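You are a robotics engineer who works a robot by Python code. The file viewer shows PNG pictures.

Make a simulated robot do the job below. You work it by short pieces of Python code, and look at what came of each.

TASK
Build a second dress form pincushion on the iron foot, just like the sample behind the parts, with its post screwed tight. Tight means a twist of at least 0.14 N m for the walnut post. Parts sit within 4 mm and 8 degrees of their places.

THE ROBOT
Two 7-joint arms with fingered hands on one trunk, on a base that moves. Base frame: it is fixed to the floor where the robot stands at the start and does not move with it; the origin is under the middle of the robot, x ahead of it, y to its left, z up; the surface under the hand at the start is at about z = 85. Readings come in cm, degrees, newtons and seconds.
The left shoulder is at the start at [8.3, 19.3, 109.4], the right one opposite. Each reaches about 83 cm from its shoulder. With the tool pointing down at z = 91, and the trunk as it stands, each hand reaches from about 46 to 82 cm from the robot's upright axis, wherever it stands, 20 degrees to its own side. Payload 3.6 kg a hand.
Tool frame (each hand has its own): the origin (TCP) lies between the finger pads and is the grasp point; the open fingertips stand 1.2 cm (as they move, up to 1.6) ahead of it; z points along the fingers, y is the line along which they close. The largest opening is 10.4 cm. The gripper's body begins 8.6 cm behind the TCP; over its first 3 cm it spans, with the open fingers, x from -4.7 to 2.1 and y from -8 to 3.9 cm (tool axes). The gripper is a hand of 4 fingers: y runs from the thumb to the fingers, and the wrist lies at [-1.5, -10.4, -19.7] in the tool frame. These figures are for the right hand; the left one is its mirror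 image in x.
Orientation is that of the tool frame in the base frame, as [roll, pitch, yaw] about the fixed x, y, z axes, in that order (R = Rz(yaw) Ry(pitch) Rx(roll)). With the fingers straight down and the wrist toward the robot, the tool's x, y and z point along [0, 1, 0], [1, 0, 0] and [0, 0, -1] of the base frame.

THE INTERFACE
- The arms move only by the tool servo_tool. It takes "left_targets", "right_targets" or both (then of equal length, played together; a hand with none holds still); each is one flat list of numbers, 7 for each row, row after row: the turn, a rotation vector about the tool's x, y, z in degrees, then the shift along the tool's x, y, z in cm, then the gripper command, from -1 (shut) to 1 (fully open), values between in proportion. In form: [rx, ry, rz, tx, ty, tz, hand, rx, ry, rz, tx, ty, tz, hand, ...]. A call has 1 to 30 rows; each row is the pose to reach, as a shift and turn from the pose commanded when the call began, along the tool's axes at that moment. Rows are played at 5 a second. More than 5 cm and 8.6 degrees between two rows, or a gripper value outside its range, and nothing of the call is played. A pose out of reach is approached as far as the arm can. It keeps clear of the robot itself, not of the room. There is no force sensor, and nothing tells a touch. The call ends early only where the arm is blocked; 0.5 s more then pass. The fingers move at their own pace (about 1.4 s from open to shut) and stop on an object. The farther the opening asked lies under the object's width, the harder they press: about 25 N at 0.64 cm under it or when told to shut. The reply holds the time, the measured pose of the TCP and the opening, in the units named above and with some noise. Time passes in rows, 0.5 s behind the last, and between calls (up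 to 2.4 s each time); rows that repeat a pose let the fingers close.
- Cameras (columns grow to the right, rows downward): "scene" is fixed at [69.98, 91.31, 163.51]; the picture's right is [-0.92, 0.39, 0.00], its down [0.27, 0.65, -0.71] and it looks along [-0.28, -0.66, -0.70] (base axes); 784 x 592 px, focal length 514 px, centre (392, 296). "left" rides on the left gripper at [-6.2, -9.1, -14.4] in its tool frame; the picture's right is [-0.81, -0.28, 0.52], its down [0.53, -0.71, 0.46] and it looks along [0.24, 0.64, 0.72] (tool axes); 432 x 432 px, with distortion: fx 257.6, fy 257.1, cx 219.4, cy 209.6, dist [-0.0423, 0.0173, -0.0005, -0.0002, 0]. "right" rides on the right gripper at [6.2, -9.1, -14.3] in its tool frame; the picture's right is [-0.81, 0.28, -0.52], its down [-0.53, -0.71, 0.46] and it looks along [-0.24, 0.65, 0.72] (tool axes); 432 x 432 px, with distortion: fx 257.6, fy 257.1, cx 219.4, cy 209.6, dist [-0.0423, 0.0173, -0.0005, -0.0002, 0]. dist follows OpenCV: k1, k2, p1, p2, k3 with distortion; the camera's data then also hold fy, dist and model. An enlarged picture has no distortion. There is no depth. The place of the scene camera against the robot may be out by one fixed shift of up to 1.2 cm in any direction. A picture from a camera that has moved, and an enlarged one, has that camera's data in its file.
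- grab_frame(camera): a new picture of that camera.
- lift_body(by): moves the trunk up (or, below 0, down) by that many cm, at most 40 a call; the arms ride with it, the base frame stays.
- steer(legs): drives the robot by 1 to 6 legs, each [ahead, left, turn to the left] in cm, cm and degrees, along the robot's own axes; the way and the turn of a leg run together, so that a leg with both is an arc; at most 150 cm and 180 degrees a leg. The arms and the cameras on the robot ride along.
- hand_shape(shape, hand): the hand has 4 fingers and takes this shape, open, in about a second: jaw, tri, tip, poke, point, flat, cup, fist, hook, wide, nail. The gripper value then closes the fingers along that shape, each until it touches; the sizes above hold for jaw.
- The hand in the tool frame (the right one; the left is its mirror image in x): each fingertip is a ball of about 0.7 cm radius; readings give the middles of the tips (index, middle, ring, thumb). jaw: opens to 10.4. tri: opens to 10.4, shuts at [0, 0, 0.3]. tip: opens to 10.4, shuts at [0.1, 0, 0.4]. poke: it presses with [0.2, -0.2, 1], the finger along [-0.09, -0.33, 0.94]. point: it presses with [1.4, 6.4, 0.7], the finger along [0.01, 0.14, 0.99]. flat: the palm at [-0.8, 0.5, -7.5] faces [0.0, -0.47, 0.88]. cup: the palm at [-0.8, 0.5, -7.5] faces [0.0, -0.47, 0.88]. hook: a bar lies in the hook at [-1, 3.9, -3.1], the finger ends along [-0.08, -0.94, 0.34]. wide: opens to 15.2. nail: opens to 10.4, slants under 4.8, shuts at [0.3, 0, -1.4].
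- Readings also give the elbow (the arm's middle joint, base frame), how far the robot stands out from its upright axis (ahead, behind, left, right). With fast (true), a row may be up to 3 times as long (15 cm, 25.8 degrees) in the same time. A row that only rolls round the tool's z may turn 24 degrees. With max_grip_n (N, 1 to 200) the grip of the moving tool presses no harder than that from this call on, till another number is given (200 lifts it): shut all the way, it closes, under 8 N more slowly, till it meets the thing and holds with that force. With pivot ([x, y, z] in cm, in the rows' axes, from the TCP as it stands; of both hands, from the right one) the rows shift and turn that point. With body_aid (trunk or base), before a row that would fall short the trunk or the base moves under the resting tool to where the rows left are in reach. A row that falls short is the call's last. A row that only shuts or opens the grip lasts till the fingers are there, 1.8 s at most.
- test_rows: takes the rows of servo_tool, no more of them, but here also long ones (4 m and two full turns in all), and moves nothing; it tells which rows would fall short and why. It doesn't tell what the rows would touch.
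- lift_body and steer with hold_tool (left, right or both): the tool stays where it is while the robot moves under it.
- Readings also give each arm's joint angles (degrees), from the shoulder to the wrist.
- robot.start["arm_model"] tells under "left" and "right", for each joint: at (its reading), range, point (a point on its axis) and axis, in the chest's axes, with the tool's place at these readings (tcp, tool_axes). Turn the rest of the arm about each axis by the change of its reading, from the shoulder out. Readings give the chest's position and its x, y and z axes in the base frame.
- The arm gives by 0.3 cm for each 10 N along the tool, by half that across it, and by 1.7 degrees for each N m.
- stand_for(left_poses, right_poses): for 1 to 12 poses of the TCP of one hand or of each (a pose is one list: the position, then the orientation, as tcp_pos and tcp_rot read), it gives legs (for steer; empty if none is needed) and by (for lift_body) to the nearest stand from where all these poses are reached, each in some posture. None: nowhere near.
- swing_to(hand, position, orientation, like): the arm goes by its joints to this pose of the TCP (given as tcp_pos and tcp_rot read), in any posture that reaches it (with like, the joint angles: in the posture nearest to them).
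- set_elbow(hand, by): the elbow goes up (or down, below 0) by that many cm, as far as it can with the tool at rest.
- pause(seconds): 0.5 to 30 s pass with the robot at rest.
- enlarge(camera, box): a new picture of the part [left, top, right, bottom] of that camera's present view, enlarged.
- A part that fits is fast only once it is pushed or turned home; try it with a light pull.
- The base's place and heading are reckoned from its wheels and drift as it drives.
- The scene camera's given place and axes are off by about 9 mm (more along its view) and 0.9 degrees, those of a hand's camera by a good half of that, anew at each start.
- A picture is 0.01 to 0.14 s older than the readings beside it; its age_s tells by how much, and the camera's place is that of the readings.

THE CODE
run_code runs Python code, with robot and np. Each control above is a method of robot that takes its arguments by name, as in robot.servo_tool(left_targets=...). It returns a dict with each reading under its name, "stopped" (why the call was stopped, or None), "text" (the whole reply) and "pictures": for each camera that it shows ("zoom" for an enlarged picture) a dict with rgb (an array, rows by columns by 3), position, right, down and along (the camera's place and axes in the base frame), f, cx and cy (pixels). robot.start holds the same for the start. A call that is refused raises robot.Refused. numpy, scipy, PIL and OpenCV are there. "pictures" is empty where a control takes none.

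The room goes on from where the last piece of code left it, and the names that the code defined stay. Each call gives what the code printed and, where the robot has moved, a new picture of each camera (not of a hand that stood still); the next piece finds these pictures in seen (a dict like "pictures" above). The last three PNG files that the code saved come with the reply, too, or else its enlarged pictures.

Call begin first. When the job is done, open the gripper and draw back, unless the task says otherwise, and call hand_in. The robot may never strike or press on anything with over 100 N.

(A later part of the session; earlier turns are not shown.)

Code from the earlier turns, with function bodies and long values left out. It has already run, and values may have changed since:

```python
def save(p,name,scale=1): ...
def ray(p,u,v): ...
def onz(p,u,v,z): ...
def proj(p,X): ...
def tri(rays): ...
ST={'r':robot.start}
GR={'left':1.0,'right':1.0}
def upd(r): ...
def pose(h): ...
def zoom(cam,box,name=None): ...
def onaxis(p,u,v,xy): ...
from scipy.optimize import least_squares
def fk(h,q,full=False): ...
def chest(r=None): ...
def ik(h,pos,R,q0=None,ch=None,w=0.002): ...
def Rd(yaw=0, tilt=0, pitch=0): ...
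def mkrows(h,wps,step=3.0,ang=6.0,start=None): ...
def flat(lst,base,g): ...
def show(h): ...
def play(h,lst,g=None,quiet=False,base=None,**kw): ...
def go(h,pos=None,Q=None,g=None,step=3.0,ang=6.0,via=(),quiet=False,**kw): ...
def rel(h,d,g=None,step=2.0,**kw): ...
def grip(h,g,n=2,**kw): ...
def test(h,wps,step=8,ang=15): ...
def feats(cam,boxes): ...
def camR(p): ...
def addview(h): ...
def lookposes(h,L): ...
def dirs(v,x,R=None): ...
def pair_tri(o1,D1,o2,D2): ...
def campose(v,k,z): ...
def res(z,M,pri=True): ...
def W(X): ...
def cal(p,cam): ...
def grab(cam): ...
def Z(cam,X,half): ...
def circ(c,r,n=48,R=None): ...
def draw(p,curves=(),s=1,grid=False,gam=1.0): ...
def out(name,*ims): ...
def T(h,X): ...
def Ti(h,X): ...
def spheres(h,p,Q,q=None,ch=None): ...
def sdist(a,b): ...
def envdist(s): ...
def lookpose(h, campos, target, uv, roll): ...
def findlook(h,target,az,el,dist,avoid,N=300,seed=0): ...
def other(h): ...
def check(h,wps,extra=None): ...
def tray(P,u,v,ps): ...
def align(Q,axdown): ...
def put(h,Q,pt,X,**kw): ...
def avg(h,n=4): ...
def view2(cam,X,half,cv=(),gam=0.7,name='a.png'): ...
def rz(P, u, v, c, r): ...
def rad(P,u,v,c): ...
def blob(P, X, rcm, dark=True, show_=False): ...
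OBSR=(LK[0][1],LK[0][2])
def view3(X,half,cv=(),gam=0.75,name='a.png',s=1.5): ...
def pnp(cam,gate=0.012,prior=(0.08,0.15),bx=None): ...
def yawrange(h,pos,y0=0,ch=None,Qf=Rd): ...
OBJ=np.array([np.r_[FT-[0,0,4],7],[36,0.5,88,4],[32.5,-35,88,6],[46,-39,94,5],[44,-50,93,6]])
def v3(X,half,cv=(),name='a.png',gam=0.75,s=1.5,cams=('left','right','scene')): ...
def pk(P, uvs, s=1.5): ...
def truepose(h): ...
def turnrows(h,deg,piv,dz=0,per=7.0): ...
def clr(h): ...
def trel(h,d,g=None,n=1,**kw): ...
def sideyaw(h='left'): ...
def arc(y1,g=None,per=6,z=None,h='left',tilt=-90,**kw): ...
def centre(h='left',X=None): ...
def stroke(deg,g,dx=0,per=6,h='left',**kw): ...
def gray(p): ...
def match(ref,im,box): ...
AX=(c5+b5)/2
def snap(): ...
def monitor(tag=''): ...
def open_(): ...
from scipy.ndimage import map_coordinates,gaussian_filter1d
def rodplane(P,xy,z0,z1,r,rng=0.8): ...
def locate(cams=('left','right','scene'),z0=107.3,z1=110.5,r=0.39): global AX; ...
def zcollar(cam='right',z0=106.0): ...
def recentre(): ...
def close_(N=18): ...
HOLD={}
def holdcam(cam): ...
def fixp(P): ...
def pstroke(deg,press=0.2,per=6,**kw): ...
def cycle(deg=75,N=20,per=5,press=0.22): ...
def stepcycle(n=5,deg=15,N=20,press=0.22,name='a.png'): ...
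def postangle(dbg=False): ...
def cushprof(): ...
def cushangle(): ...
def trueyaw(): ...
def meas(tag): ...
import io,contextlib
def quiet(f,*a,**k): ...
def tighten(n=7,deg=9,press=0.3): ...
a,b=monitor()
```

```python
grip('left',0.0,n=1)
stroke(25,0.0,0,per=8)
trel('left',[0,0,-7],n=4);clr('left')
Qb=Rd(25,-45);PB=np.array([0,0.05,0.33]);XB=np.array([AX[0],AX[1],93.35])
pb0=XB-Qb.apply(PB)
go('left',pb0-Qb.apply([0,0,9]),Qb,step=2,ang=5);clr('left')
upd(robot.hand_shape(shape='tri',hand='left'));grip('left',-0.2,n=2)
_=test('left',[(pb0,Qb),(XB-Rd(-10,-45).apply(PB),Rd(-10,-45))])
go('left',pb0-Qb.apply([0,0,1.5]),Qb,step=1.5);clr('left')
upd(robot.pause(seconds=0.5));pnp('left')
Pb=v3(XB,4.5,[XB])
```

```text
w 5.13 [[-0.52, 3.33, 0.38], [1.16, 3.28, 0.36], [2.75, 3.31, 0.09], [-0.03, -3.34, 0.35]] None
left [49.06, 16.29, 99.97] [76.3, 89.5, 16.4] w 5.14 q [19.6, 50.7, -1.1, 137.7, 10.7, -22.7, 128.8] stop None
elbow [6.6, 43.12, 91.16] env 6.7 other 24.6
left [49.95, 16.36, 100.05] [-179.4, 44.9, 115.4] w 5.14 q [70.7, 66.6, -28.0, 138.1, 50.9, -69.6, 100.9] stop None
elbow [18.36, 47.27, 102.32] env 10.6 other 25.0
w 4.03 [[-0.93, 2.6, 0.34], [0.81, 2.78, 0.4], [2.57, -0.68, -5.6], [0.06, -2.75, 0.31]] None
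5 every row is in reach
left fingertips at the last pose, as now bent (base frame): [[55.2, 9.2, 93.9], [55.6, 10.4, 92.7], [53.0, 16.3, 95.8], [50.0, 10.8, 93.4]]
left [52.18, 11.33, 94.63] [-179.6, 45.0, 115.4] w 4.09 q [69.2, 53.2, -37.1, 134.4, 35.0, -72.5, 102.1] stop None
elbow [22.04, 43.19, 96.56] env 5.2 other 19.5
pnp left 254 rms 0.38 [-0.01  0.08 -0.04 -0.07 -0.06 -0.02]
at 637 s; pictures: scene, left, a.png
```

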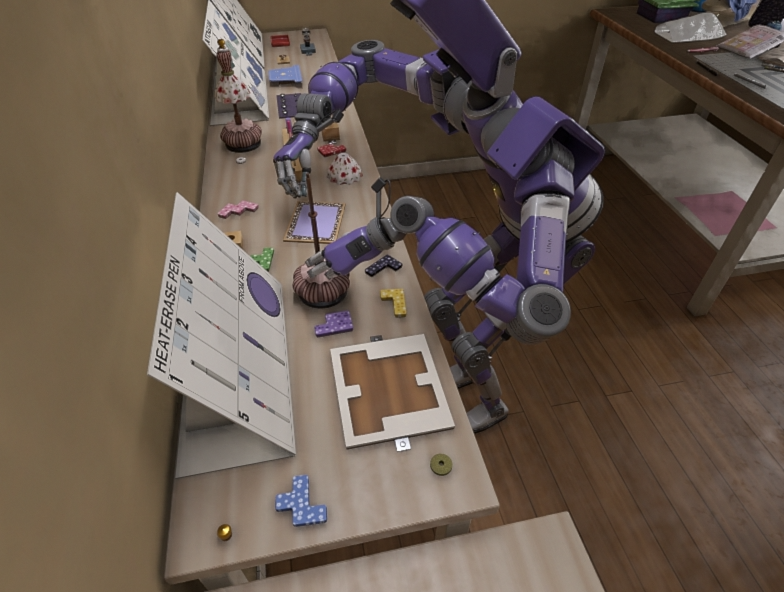

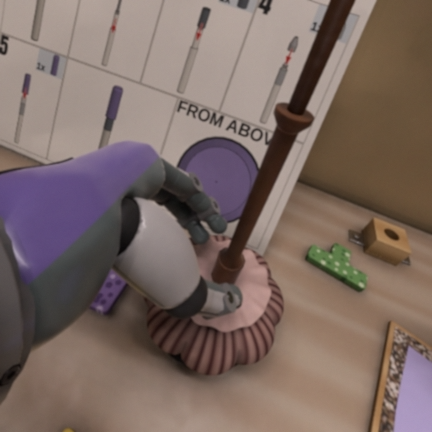

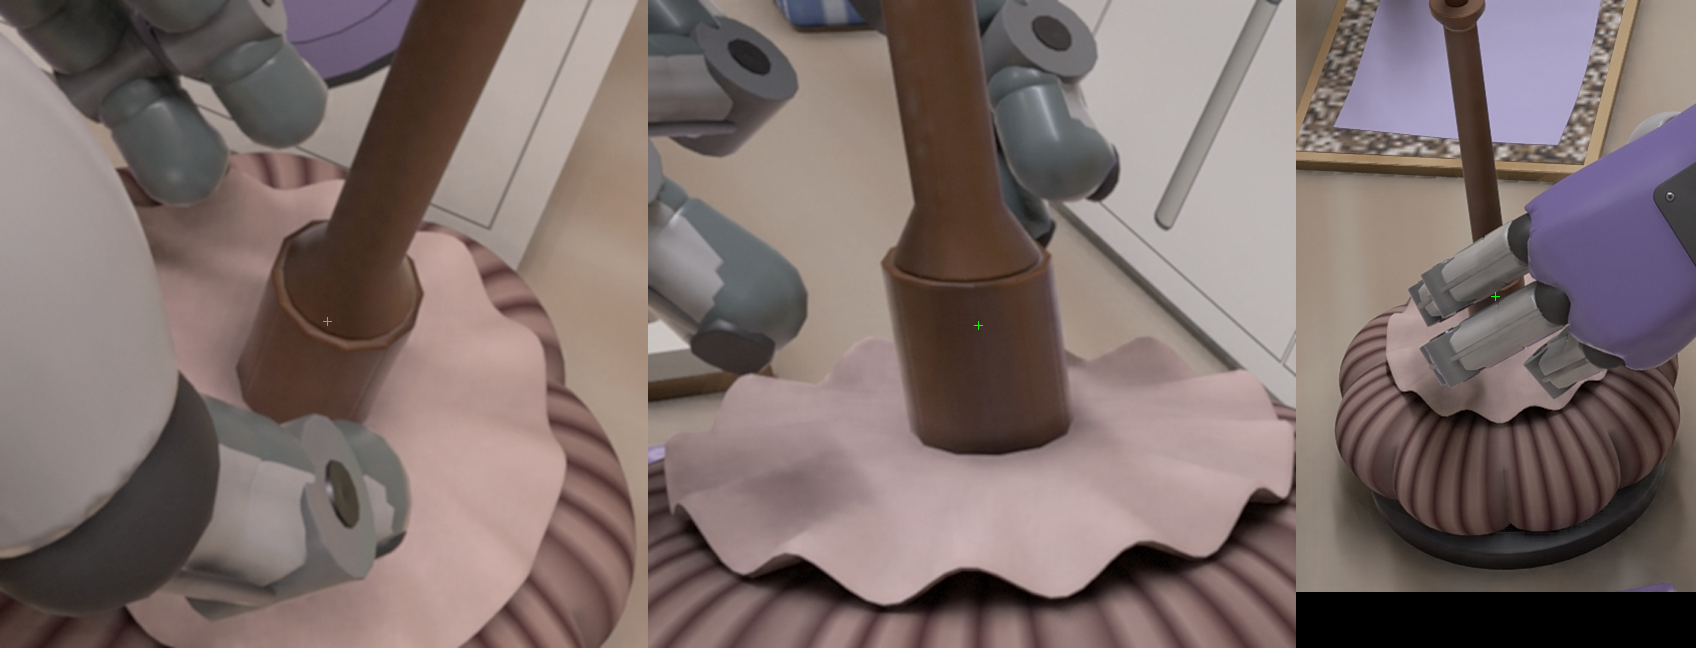

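```python
def postangle(dbg=False,cam='right'):
    P=fixp(Z(cam,[AX[0],AX[1],92.3],1.5));v=P['position'][:2]-AX[:2];a0=np.arctan2(v[1],v[0])
    th=a0+np.radians(np.arange(-55,65.1,1.0));rs=np.arange(0.7,1.5,0.004)
    X=np.stack([AX[0]+np.cos(th)[:,None]*rs,AX[1]+np.sin(th)[:,None]*rs,91.77+0*th[:,None]*rs],-1)
    uv=proj(P,X.reshape(-1,3))-0.5;g=map_coordinates(P['rgb'][:,:,0].astype(float),[uv[:,1],uv[:,0]],order=1).reshape(len(th),-1)
    r=rs[gaussian_filter1d(g,5,axis=1,order=1).argmax(1)]
    A=np.c_[np.ones(len(th)),np.cos(th),np.sin(th),np.cos(12*th),np.sin(12*th)]
    w=least_squares(lambda w:A@w-r,np.r_[1.05,0,0,0,0],loss='soft_l1',f_scale=0.01).x
    return np.degrees(np.arctan2(w[4],w[3]))/12%30,np.hypot(w[3],w[4])
p,Q=truepose('left');d=Q.inv().apply(XB-p)-PB;trel('left',d,n=3)
y0,pa0,ca0=meas('free')
grip('left',-0.5,n=1,max_grip_n=8);grip('left',-1,n=3,max_grip_n=8);grip('left',-1,n=3,max_grip_n=200)
rel('left',[0,0,-0.25]);y1,_,_=meas('pressed')
tot=0
for k in range(4):
    play('left',turnrows('left',-5,PB,0,1.7),quiet=True);tot+=5;y,pa,ca=meas(tot);print('   lag so far %.2f'%(y-(y0-tot)))
    if abs(ca-ca0)>2.5 or y-(y0-tot)>0.9: break
Pb=v3(XB,4.5,[XB])
grip('left',-0.2,n=2);y2,pa,ca=meas('open');print('lag %.2f'%(y-y2))
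```

```text
left [52.59, 10.46, 93.45] [-179.6, 45.0, 115.4] w 4.09 q [69.0, 51.5, -39.6, 133.2, 32.0, -71.8, 102.8] stop None
pnp left 198 rms 0.40 [-0.19 -0.08  0.1   0.04  0.04 -0.07]
>> free hand 25.17 [52.57 10.53 93.65] post 6.0 (0.016) cushion -0.8 w 4.09
w 2.58 [[-0.8, 1.93, 0.44], [0.92, 2.03, 0.43], [2.57, -0.68, -5.6], [0.01, -1.97, 0.27]] None
w 1.57 [[-0.76, 1.55, 0.35], [0.81, 1.52, 0.43], [2.46, -0.57, -6.3], [0.02, -1.52, 0.26]] None
w 1.52 [[-0.79, 1.48, 0.42], [1.02, 1.38, 0.41], [2.53, -0.48, -6.55], [0.03, -1.35, 0.23]] None
left [52.55, 10.35, 93.35] [180.0, 45.1, 115.0] w 1.36 q [68.7, 51.4, -39.6, 133.1, 31.5, -71.5, 102.7] stop None
pnp left 189 rms 0.39 [ 0.02 -0.    0.04  0.09  0.03 -0.01]
>> pressed hand 25.16 [52.6  10.51 93.57] post 6.9 (0.015) cushion -0.6 w 1.36
pnp left 230 rms 0.37 [-0.09  0.03  0.11  0.01  0.05  0.06]
>> 5 hand 20.37 [52.65 10.49 93.56] post 7.2 (0.015) cushion -0.8 w 1.33
   lag so far 0.20
pnp left 242 rms 0.38 [-0.02 -0.01  0.04 -0.03 -0.03  0.4 ]
>> 10 hand 15.75 [52.68 10.5  93.6 ] post 6.4 (0.017) cushion -0.6 w 1.3
   lag so far 0.58
pnp left 269 rms 0.40 [-0.06  0.01  0.08 -0.   -0.03 -0.03]
>> 15 hand 10.36 [52.76 10.54 93.58] post 5.5 (0.016) cushion -0.8 w 1.26
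   lag so far 0.19
pnp left 266 rms 0.38 [ 0.05 -0.02 -0.02  0.23 -0.04  0.11]
>> 20 hand 5.84 [52.77 10.61 93.47] post 29.9 (0.016) cushion -0.8 w 1.25
   lag so far 0.67
w 4.41 [[-0.76, 2.76, 0.42], [0.82, 3.5, 0.3], [2.49, -0.67, -5.47], [-0.05, -2.97, 0.31]] None
pnp left 270 rms 0.39 [-0.01  0.02 -0.02 -0.    0.02 -0.01]
>> open hand 5.44 [52.72 10.69 93.57] post 1.4 (0.016) cushion -0.6 w 4.41
lag 0.40
at 648 s; pictures: scene, left, a.png
```

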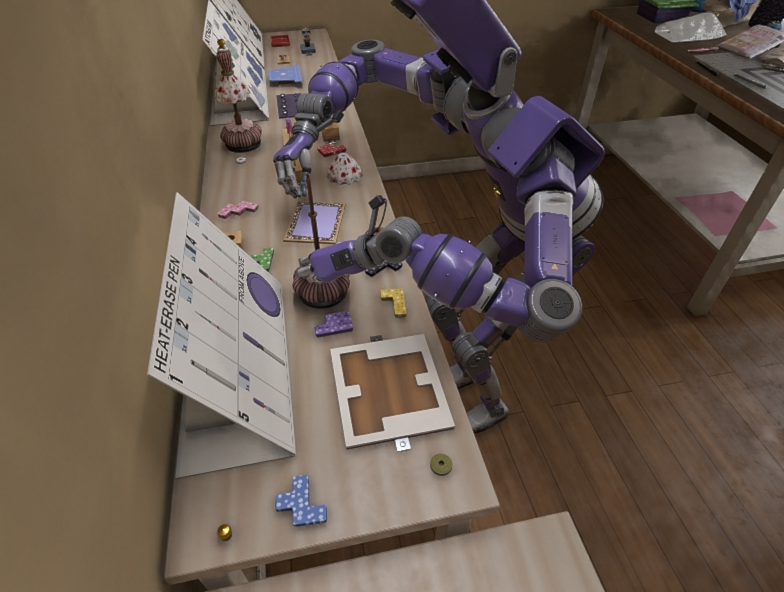

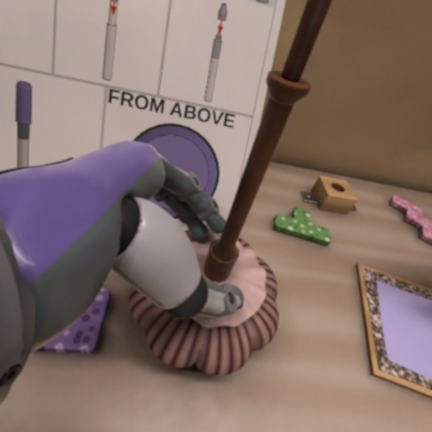

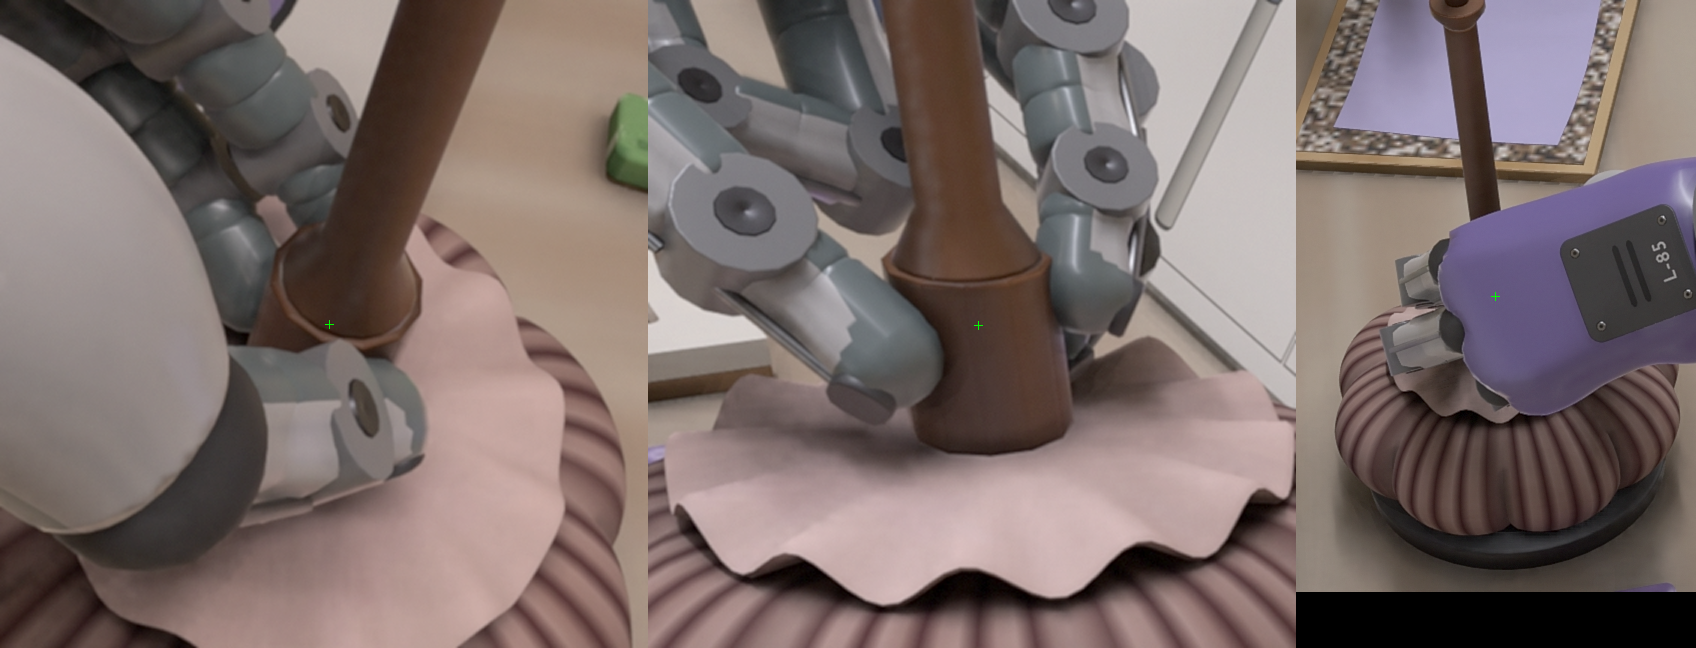

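```python
play('left',turnrows('left',24,PB,0.3,5),quiet=True)
upd(robot.pause(seconds=0.5));pnp('left');p,Q=truepose('left');d=Q.inv().apply(XB-p)-PB;print(d);trel('left',d,n=1)
y0,pa0,ca0=meas('free')
grip('left',-0.5,n=1,max_grip_n=8);grip('left',-1,n=3,max_grip_n=8);grip('left',-1,n=3,max_grip_n=200)
rel('left',[0,0,-0.25])
tot=0
for dg in (12,7,7,7):
    play('left',turnrows('left',-dg,PB,0,2),quiet=True);tot+=dg;y,pa,ca=meas(tot);print('   lag so far %.2f'%(y-(y0-tot)))
    if abs(ca-ca0)>2.0: break
grip('left',-0.2,n=2);y2,pa,ca=meas('open');print('lag %.2f'%(y-y2))
Pb=v3(XB,4.5,[XB])
```

```text
pnp left 193 rms 0.41 [-0.18  0.11  0.07  0.05 -0.03 -0.06]
[ 0.02 -0.09  0.07]
left [52.58, 10.38, 93.47] [179.7, 45.0, 118.6] w 4.18 q [68.8, 49.4, -40.6, 134.4, 27.1, -76.2, 106.4] stop None
pnp left 192 rms 0.40 [-0.01  0.06  0.09  0.02  0.02 -0.1 ]
>> free hand 28.95 [52.59 10.44 93.62] post 0.5 (0.017) cushion -0.8 w 4.18
w 2.37 [[-0.84, 1.89, 0.33], [0.86, 1.82, 0.35], [2.44, -0.64, -5.61], [-0.03, -2.05, 0.33]] None
w 1.59 [[-0.91, 1.52, 0.33], [0.78, 1.67, 0.42], [2.5, -0.61, -6.06], [0.05, -1.42, 0.25]] None
w 1.45 [[-0.77, 1.4, 0.37], [0.89, 1.35, 0.25], [2.59, -0.46, -6.55], [0.11, -1.46, 0.26]] None
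left [52.56, 10.34, 93.42] [179.2, 45.3, 118.2] w 1.35 q [68.5, 49.5, -40.6, 134.5, 26.6, -75.9, 106.4] stop None
pnp left 231 rms 0.40 [-0.13  0.    0.07  0.15  0.04  0.12]
>> 12 hand 17.73 [52.66 10.48 93.44] post 29.7 (0.014) cushion -1.0 w 1.38
   lag so far 0.78
pnp left 250 rms 0.37 [-0.05  0.13  0.16 -0.03 -0.04  0.01]
>> 19 hand 10.87 [52.71 10.5  93.45] post 27.6 (0.014) cushion -1.2 w 1.3
   lag so far 0.92
pnp left 255 rms 0.38 [ 0.02  0.23  0.05 -0.04  0.03 -0.01]
>> 26 hand 3.49 [52.74 10.48 93.45] post 21.4 (0.016) cushion -1.2 w 1.29
   lag so far 0.54
pnp left 270 rms 0.37 [-0.01 -0.08 -0.03  0.05 -0.06  0.01]
>> 33 hand -3.08 [52.76 10.48 93.43] post 15.4 (0.017) cushion -1.4 w 1.26
   lag so far 0.97
w 4.64 [[-0.81, 2.76, 0.41], [0.89, 3.58, 0.33], [2.51, -0.73, -5.56], [0.04, -2.9, 0.29]] None
pnp left 259 rms 0.35 [-0.02  0.02  0.02  0.   -0.04  0.02]
>> open hand -3.50 [52.66 10.54 93.56] post 18.1 (0.017) cushion -0.8 w 4.64
lag 0.41
at 662 s; pictures: scene, left, a.png
```

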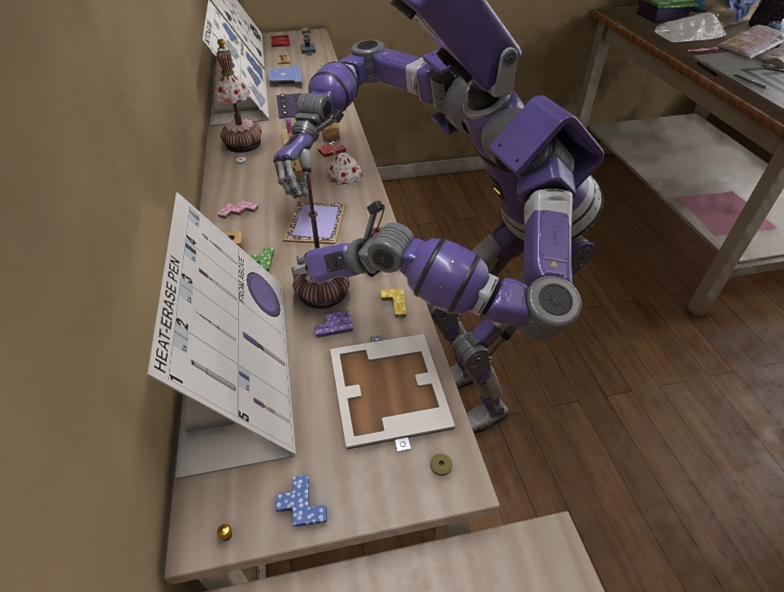

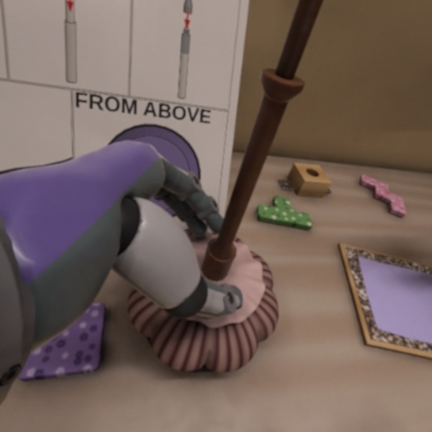

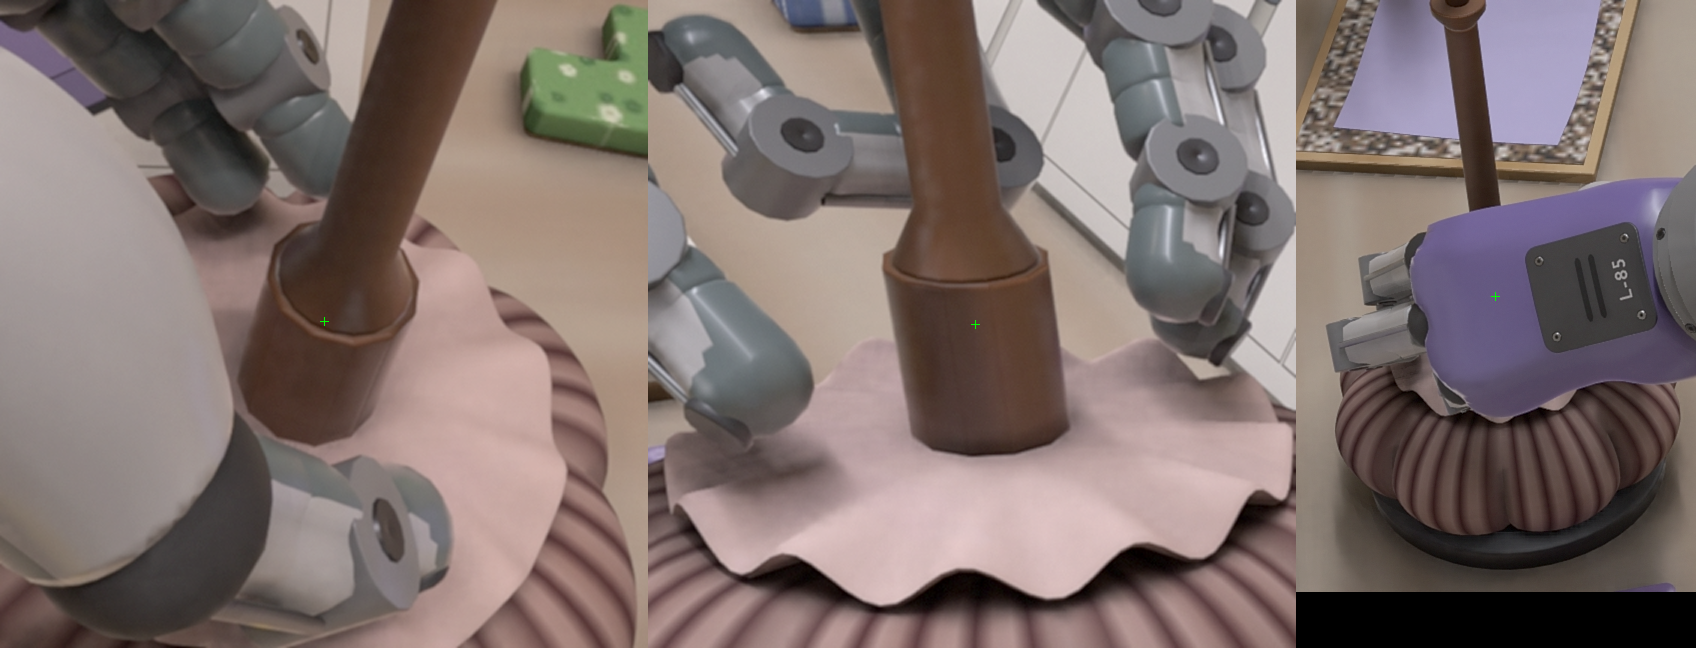

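```python
trel('left',[0,0,-10],n=5)
go('left',[46,30,108],Rd(-10,-35));clr('left')
HOLD.clear()
AXW=AX.copy()
SKI=np.array([32.6,-34.8,88.]);BO=np.array([36,0.5,88.])
av=np.vstack([OBJ,[[AX[0],AX[1],zz,2] for zz in range(93,116,3)],[[33,-58,zz,2.5] for zz in (88,92,96,99)],spheres('left',*pose('left'),ST['r']['left_joint angles'])])
LK=findlook('right',SKI,(30,180),(30,50),(24,34),av,N=800,seed=2)
Sk=Z('scene',SKI,6);Sb=Z('scene',BO,5);out('a.png',draw(Sk,gam=.8),draw(Sb,gam=.8))
```

```text
left [53.09, 17.4, 100.41] [180.0, 45.0, 85.8] w 4.2 q [80.1, 66.2, -35.1, 112.3, 91.3, -55.3, 46.8] stop None
left [46.03, 30.01, 107.84] [179.8, 35.2, 80.4] w 4.2 q [79.0, 86.3, -23.1, 106.6, 116.4, -69.3, 23.0] stop None
elbow [11.87, 50.41, 111.48] env 18.8 other 39.0
2.8 [ 32.04 -15.24  91.22] [178.15  -6.71 -46.68] [ 161.72   16.54 -134.77  125.14  -48.19   81.54   33.9 ] [ 67.62  35.99  29.98 115.78 104.43]
1.9 [ 32.73 -19.53  91.44] [-175.11    1.88  -46.37] [ 164.39   34.34 -138.08  128.95  -54.97   82.66   23.32] [ 56.72  44.09  25.8  142.89 109.29]
1.7 [ 35.93 -19.6   92.49] [173.04   5.19 -50.29] [ 160.77   24.35 -141.94  111.41  -44.01   92.02   12.32] [ 45.13  36.49  28.18 148.34 133.44]
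at 665 s; pictures: scene, left, a.png
```

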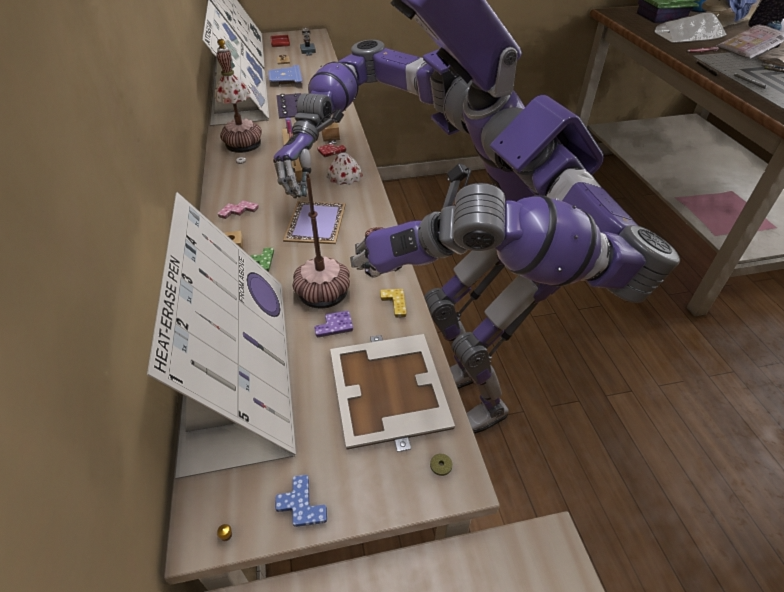

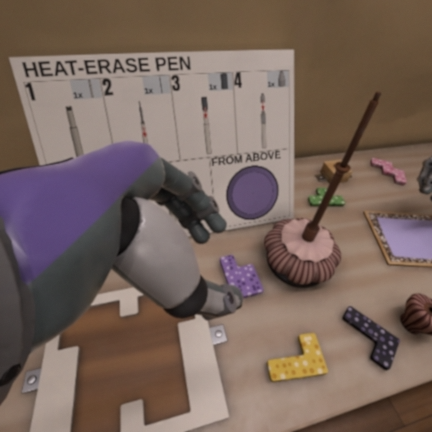

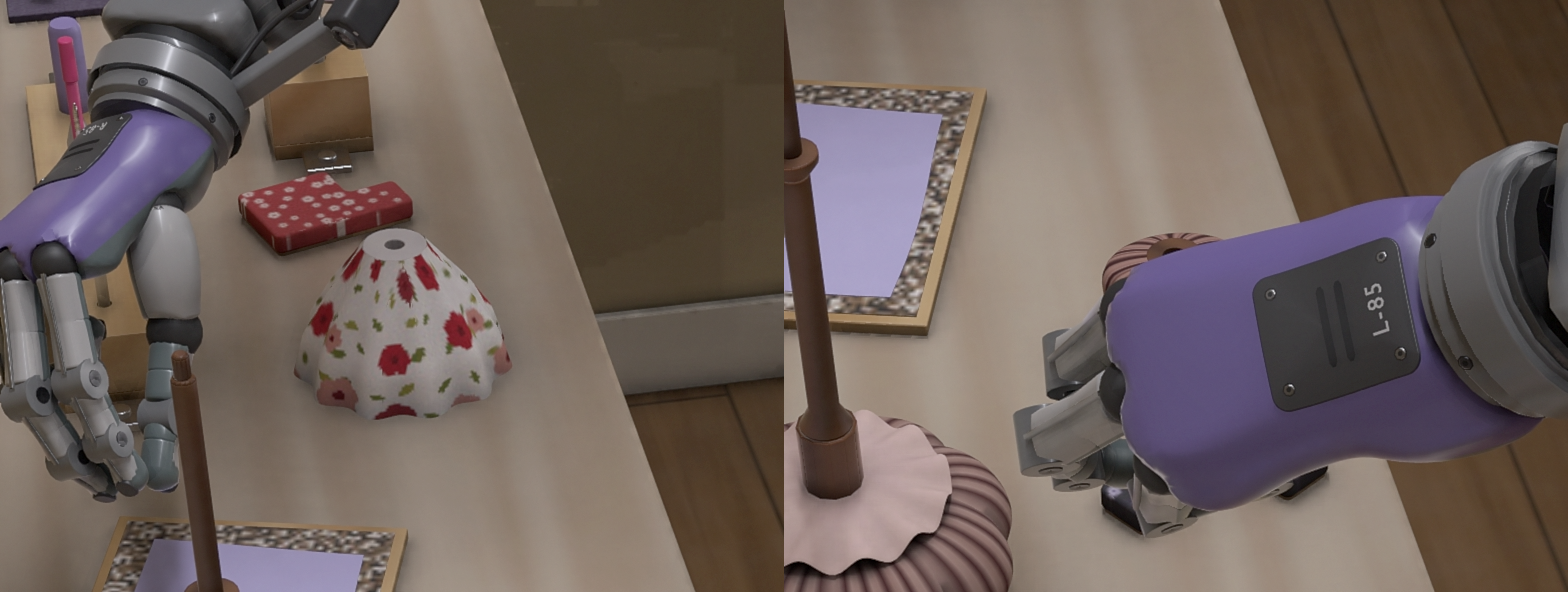

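```python
Qk=Rd(-10,35)
wp=[([48,-16,110],OBSR[1]),([38,-36,108],Qk),([33,-38,102],Qk)]
obs=np.array([[33,-58,zz,2.0] for zz in (88,92,96,99)]+[[45.8,-39,zz,1] for zz in (90,94,98)]+[[44.5,-46,zz,1] for zz in (90,94,99)])
check('right',wp,obs);check('right',wp+[([32.6,-34.8,87.5],Qk)],obs);_=test('right',wp+[([32.6,-34.8,87.5],Qk)])
go('right',*wp[1],via=wp[:1]);upd(robot.hand_shape(shape='wide',hand='right'));GR['right']=1
go('right',[34,-40,104],Qk);clr('right');upd(robot.pause(seconds=0.5))
K1=Z('right',SKI,6.5);K2=Z('scene',SKI,6);out('a.png',draw(K1,s=2,gam=.8),draw(K2,gam=.8))
```

```text
env 9.5 other 38.7 extra 5.3 ikerr 0.00 margin 13 [ 129.  125.  -81.  126.  -63.   60. -159.]
env -1.0 other 38.7 extra 4.8 ikerr 0.00 margin 5 [ 127.  126. -112.  131.  -77.   35. -167.]
9 every row is in reach
right fingertips at the last pose, as now bent (base frame): [[33.8, -34.1, 87.7], [33.5, -35.4, 86.7], [31.0, -39.8, 90.6], [31.6, -34.5, 87.3]]
right [37.92, -36.16, 108.22] [-179.7, -34.9, 80.2] w 0.55 q [128.2, 110.9, -70.1, 120.8, -65.3, 66.0, -146.4] stop None
right [34.03, -39.82, 103.83] [179.8, -35.3, 80.0] w 15.15 q [129.0, 121.8, -78.5, 121.0, -60.8, 63.0, -160.2] stop None
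elbow [-6.09, -47.27, 110.34] env 14.8 other 67.7
at 670 s; pictures: scene, right, a.png
```

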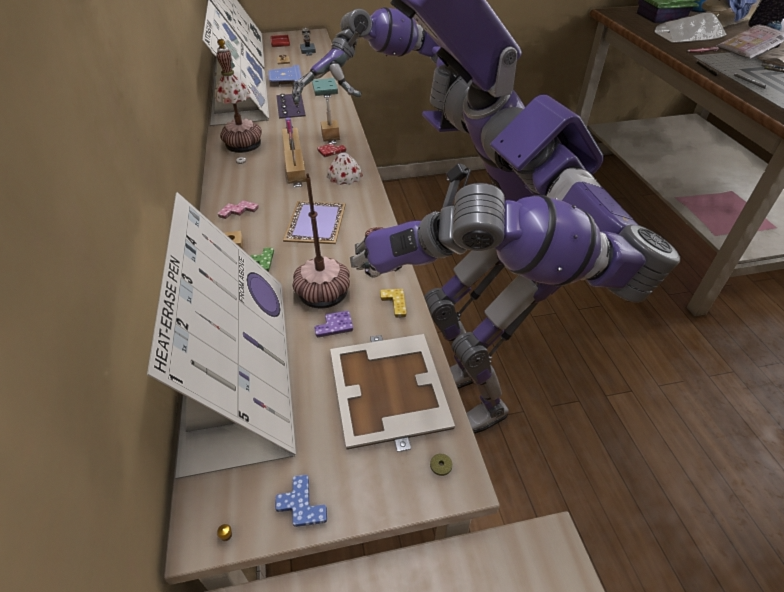

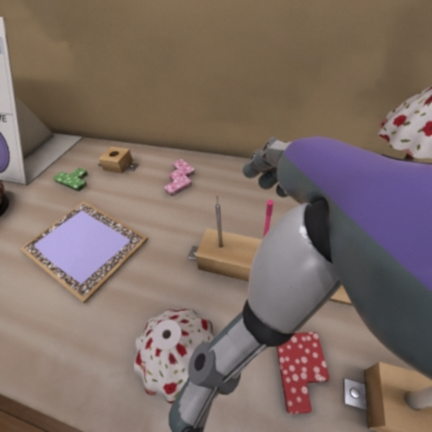

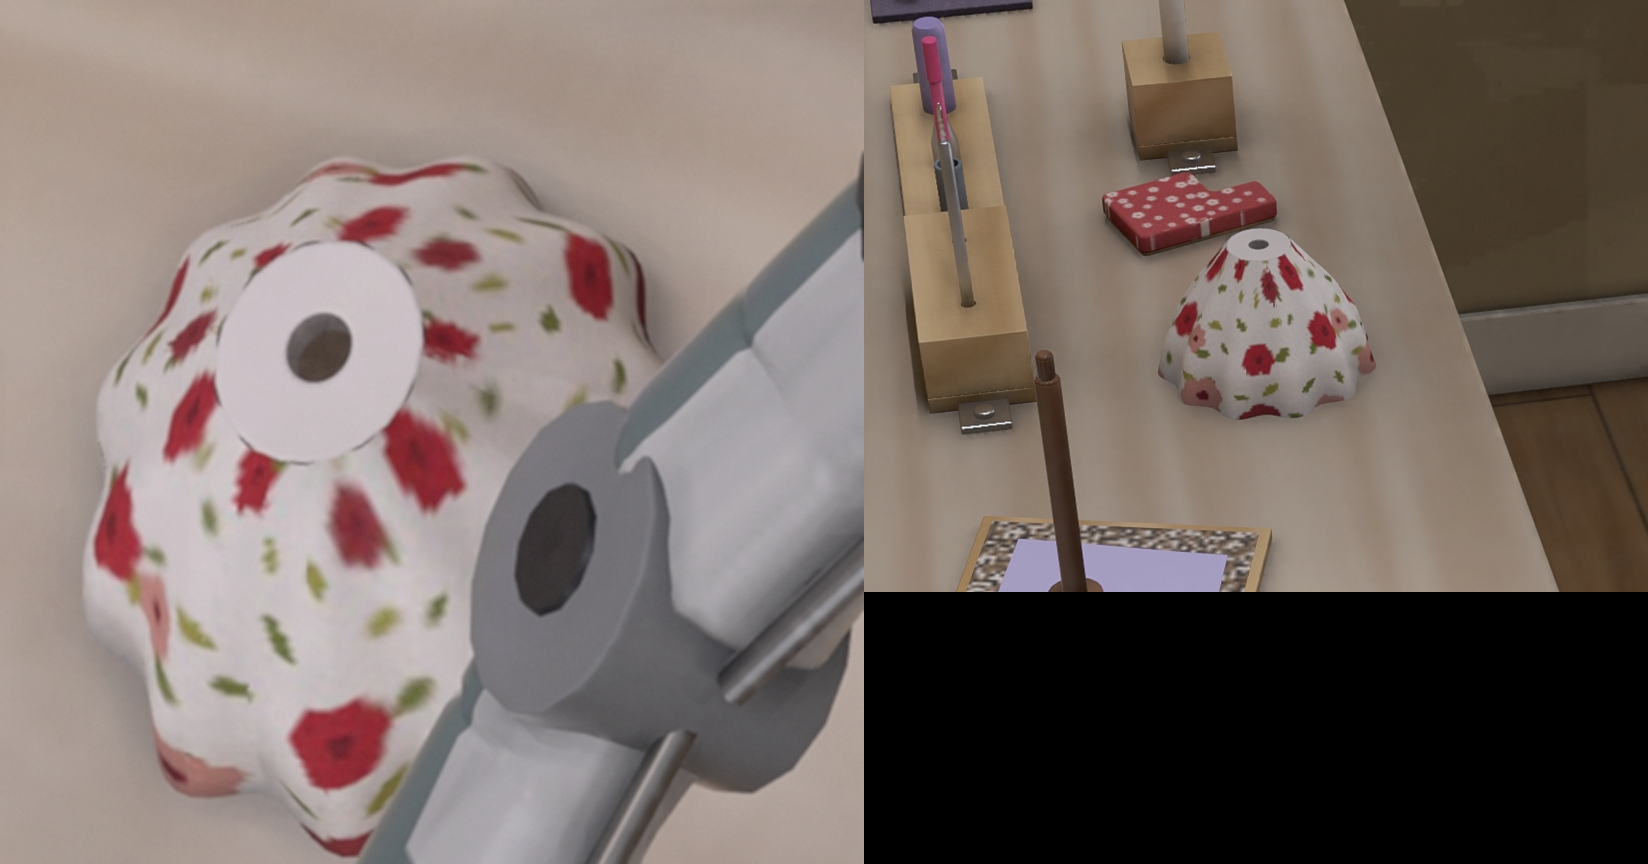

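```python
SKT,e=tri([ray(K1,319/2,347/2),ray(K2,1258-864,244)]);print(SKT,e)
print('top r',rad(K2,1226-864,246,SKT),rad(K2,1290-864,243,SKT),'hole',blob(K1,SKT,0.9)[1])
for uv in [(1158,370),(1162,345),(1172,317),(1190,287),(1210,260),(1377,366),(1372,340),(1358,312),(1335,284),(1310,258)]: print(uv,rad(K2,uv[0]-864,uv[1],SKT))
prof=[(0,5.0),(1,4.8),(2,4.45),(3,3.9),(4,3.1),(5,2.2)]
cv=[circ([SKT[0],SKT[1],85.2+h_],r_) for h_,r_ in prof]
im=draw(K2,cv,s=2,gam=.8)[380:950,500:1150]
out('a.png',draw(K1,cv,s=2,gam=.8),im)
```

```text
[ 32.66 -33.62  91.34] [0.006265348046137588, 0.006265348046124584]
top r (1.491, 91.33) (1.478, 91.31) hole [0.88 1.04]
(1158, 370) (5.199, 85.13)
(1162, 345) (4.891, 86.44)
(1172, 317) (4.293, 87.87)
(1190, 287) (3.322, 89.36)
(1210, 260) (2.284, 90.67)
(1377, 366) (5.253, 84.67)
(1372, 340) (5.071, 86.09)
(1358, 312) (4.471, 87.6)
(1335, 284) (3.458, 89.11)
(1310, 258) (2.361, 90.5)
at 670 s; pictures: a.png
```

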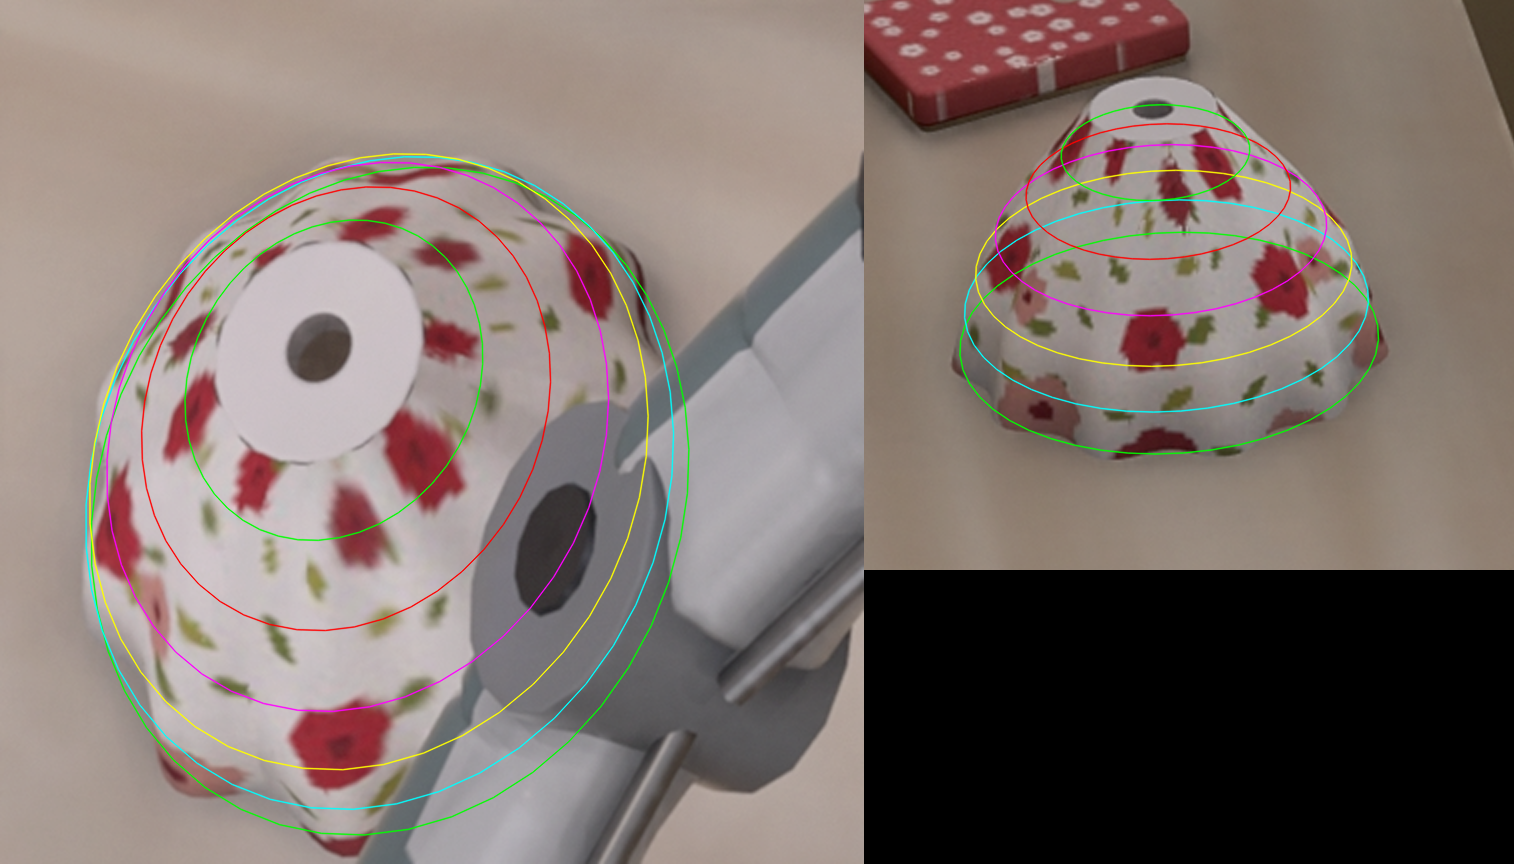

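```python
Qk=Rd(-15,30);GP=np.array([-0.45,0,0.25]);XG=np.array([SKT[0],SKT[1],87.35])
pk_=XG-Qk.apply(GP);print(pk_,[(pk_+Qk.apply(t))[2].round(2) for t in ([0.6,5,.4],[-1.1,5,.4],[-2.75,5,0],[0,-5,.3])])
_=test('right',[(pk_+[0,0,10],Qk),(pk_,Qk)])
go('right',pk_+[0,0,10],Qk);grip('right',0.7,n=1)
go('right',pk_+[0,0,0.8],Qk,step=1.5);clr('right');print(ST['r']['right_fingertips'])
upd(robot.pause(seconds=0.5))
cv=[SKT]+[T('right',t) for t in ST['r']['right_fingertips']]
K1=Z('right',SKI,8);K2=Z('scene',SKI,6);out('a.png',draw(K1,cv,s=2,gam=.8),draw(K2,cv,gam=.8))
```

```text
[ 32.73 -33.36  87.79] [np.float64(87.75), np.float64(86.9), np.float64(86.42), np.float64(87.53)]
4 every row is in reach
right fingertips at the last pose, as now bent (base frame): [[40.7, -35.6, 89.3], [40.4, -37.0, 88.3], [40.0, -38.6, 87.9], [24.6, -31.9, 89.1]]
right [32.69, -33.31, 98.07] [-179.8, -29.8, 74.6] w 15.15 q [124.1, 127.2, -84.7, 142.0, -81.9, 49.8, -140.6] stop None
w 12.86 [[0.58, 7.23, -0.48], [-1.08, 7.21, -0.31], [-2.71, 7.3, -0.71], [0.05, -7.2, -0.61]] None
right [32.88, -33.36, 88.15] [179.6, -29.8, 75.1] w 12.88 q [120.3, 125.9, -105.4, 140.3, -98.9, 32.3, -141.4] stop None
elbow [-7.84, -46.34, 110.9] env -0.6 other 61.7
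[[0.63, 7.14, -0.52], [-1.08, 7.21, -0.31], [-2.71, 7.3, -0.71], [0.05, -7.2, -0.61]]
at 675 s; pictures: scene, right, a.png
```

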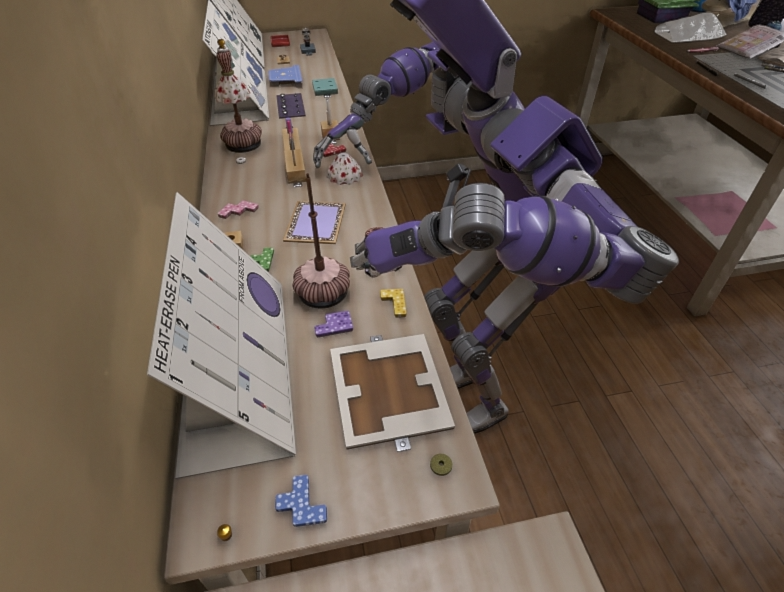

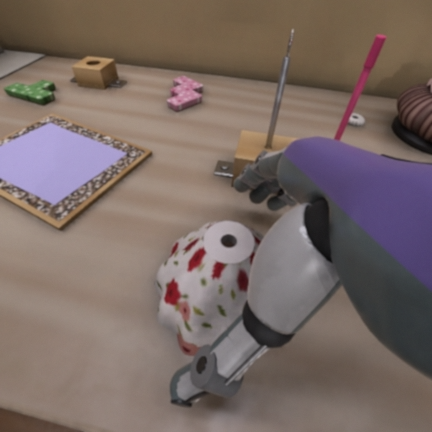

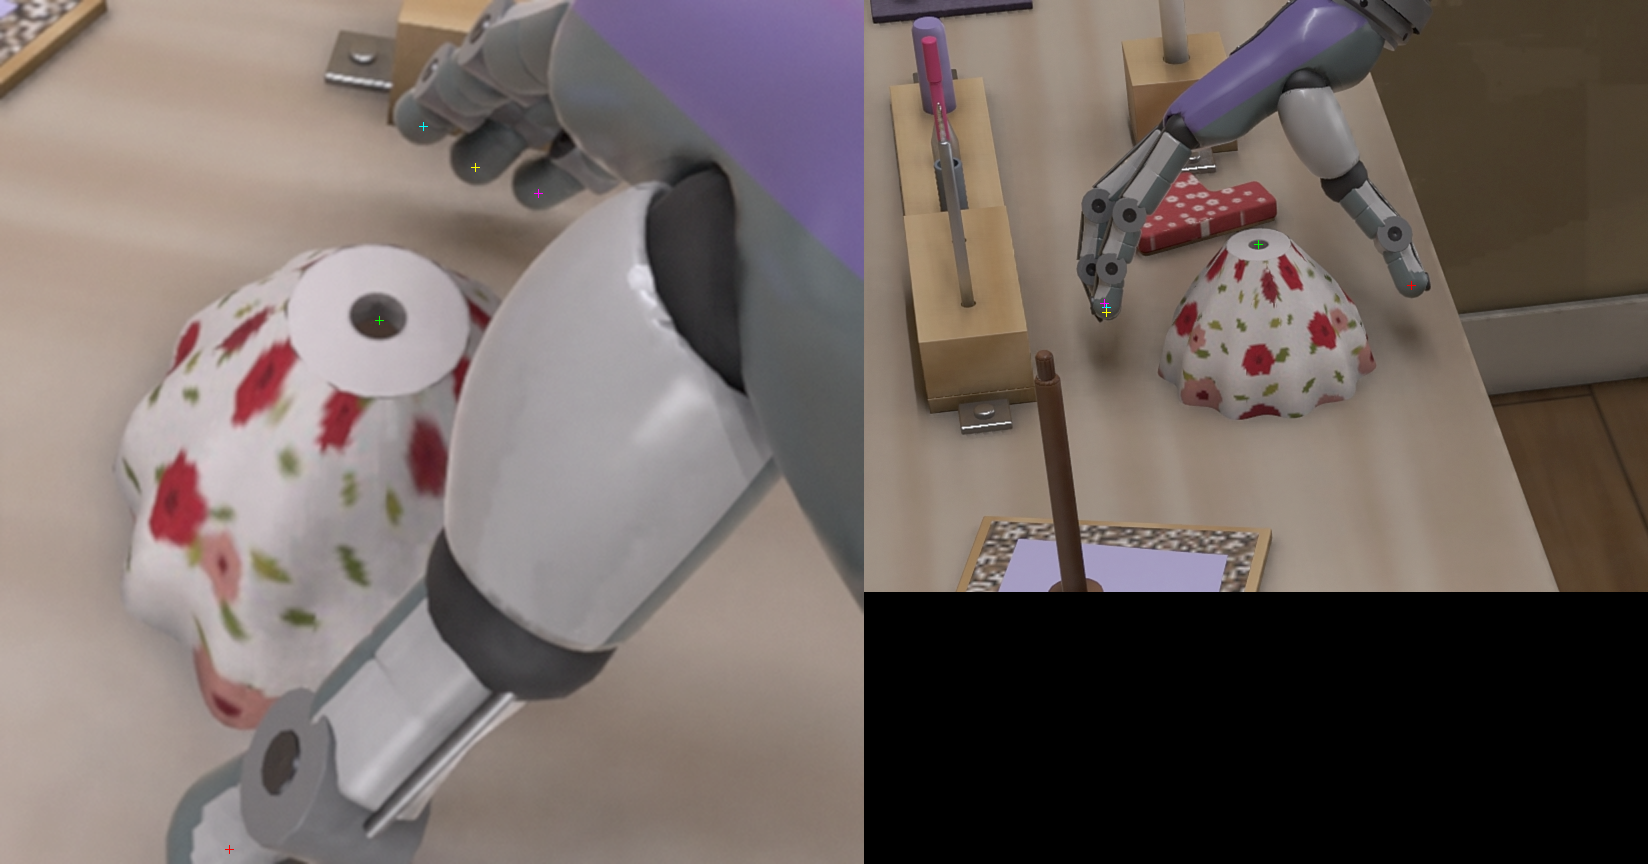

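```python
pnp('right');p,Q=truepose('right');print(p)
d=np.array([pk_[0],pk_[1],87.35])-p;rel('right',d,step=0.3)
grip('right',0.4,n=1,max_grip_n=6);grip('right',-0.1,n=4,max_grip_n=6)
hin=Ti('right',SKT);print(hin)
J1=Z('right',SKT,6)
rel('right',[0,0,2.4],step=0.5);upd(robot.pause(seconds=1));print(ST['r']['right_fingertips'])
X=T('right',hin)
J2=Z('right',X,6);J3=Z('scene',X,7)
out('a.png',draw(J1,[SKT],gam=.8),draw(J2,[X],gam=.8),draw(J3,[X],gam=.8))
```

```text
pnp failed 7
[ 33.04 -33.44  88.31]
right [32.67, -33.19, 87.39] [179.8, -29.8, 75.0] w 12.88 q [119.9, 125.8, -107.4, 140.3, -101.0, 30.7, -140.7] stop None
w 10.89 [[0.58, 5.93, 0.23], [-1.1, 6.0, 0.29], [-2.69, 6.11, -0.05], [0.02, -6.08, 0.08]] None
w 8.31 [[0.63, 4.7, 0.4], [-1.05, 4.99, 0.42], [-2.77, 4.97, 0.07], [0.08, -4.81, 0.38]] None
[ 1.59  0.12 -3.64]
right [32.72, -33.19, 89.85] [179.8, -29.8, 75.0] w 8.3 q [122.1, 127.2, -103.1, 141.5, -96.4, 35.8, -141.8] stop None
[[0.63, 4.7, 0.4], [-1.05, 4.89, 0.36], [-2.79, 4.81, 0.05], [-0.03, -4.8, 0.38]]
at 682 s; pictures: scene, right, a.png
```

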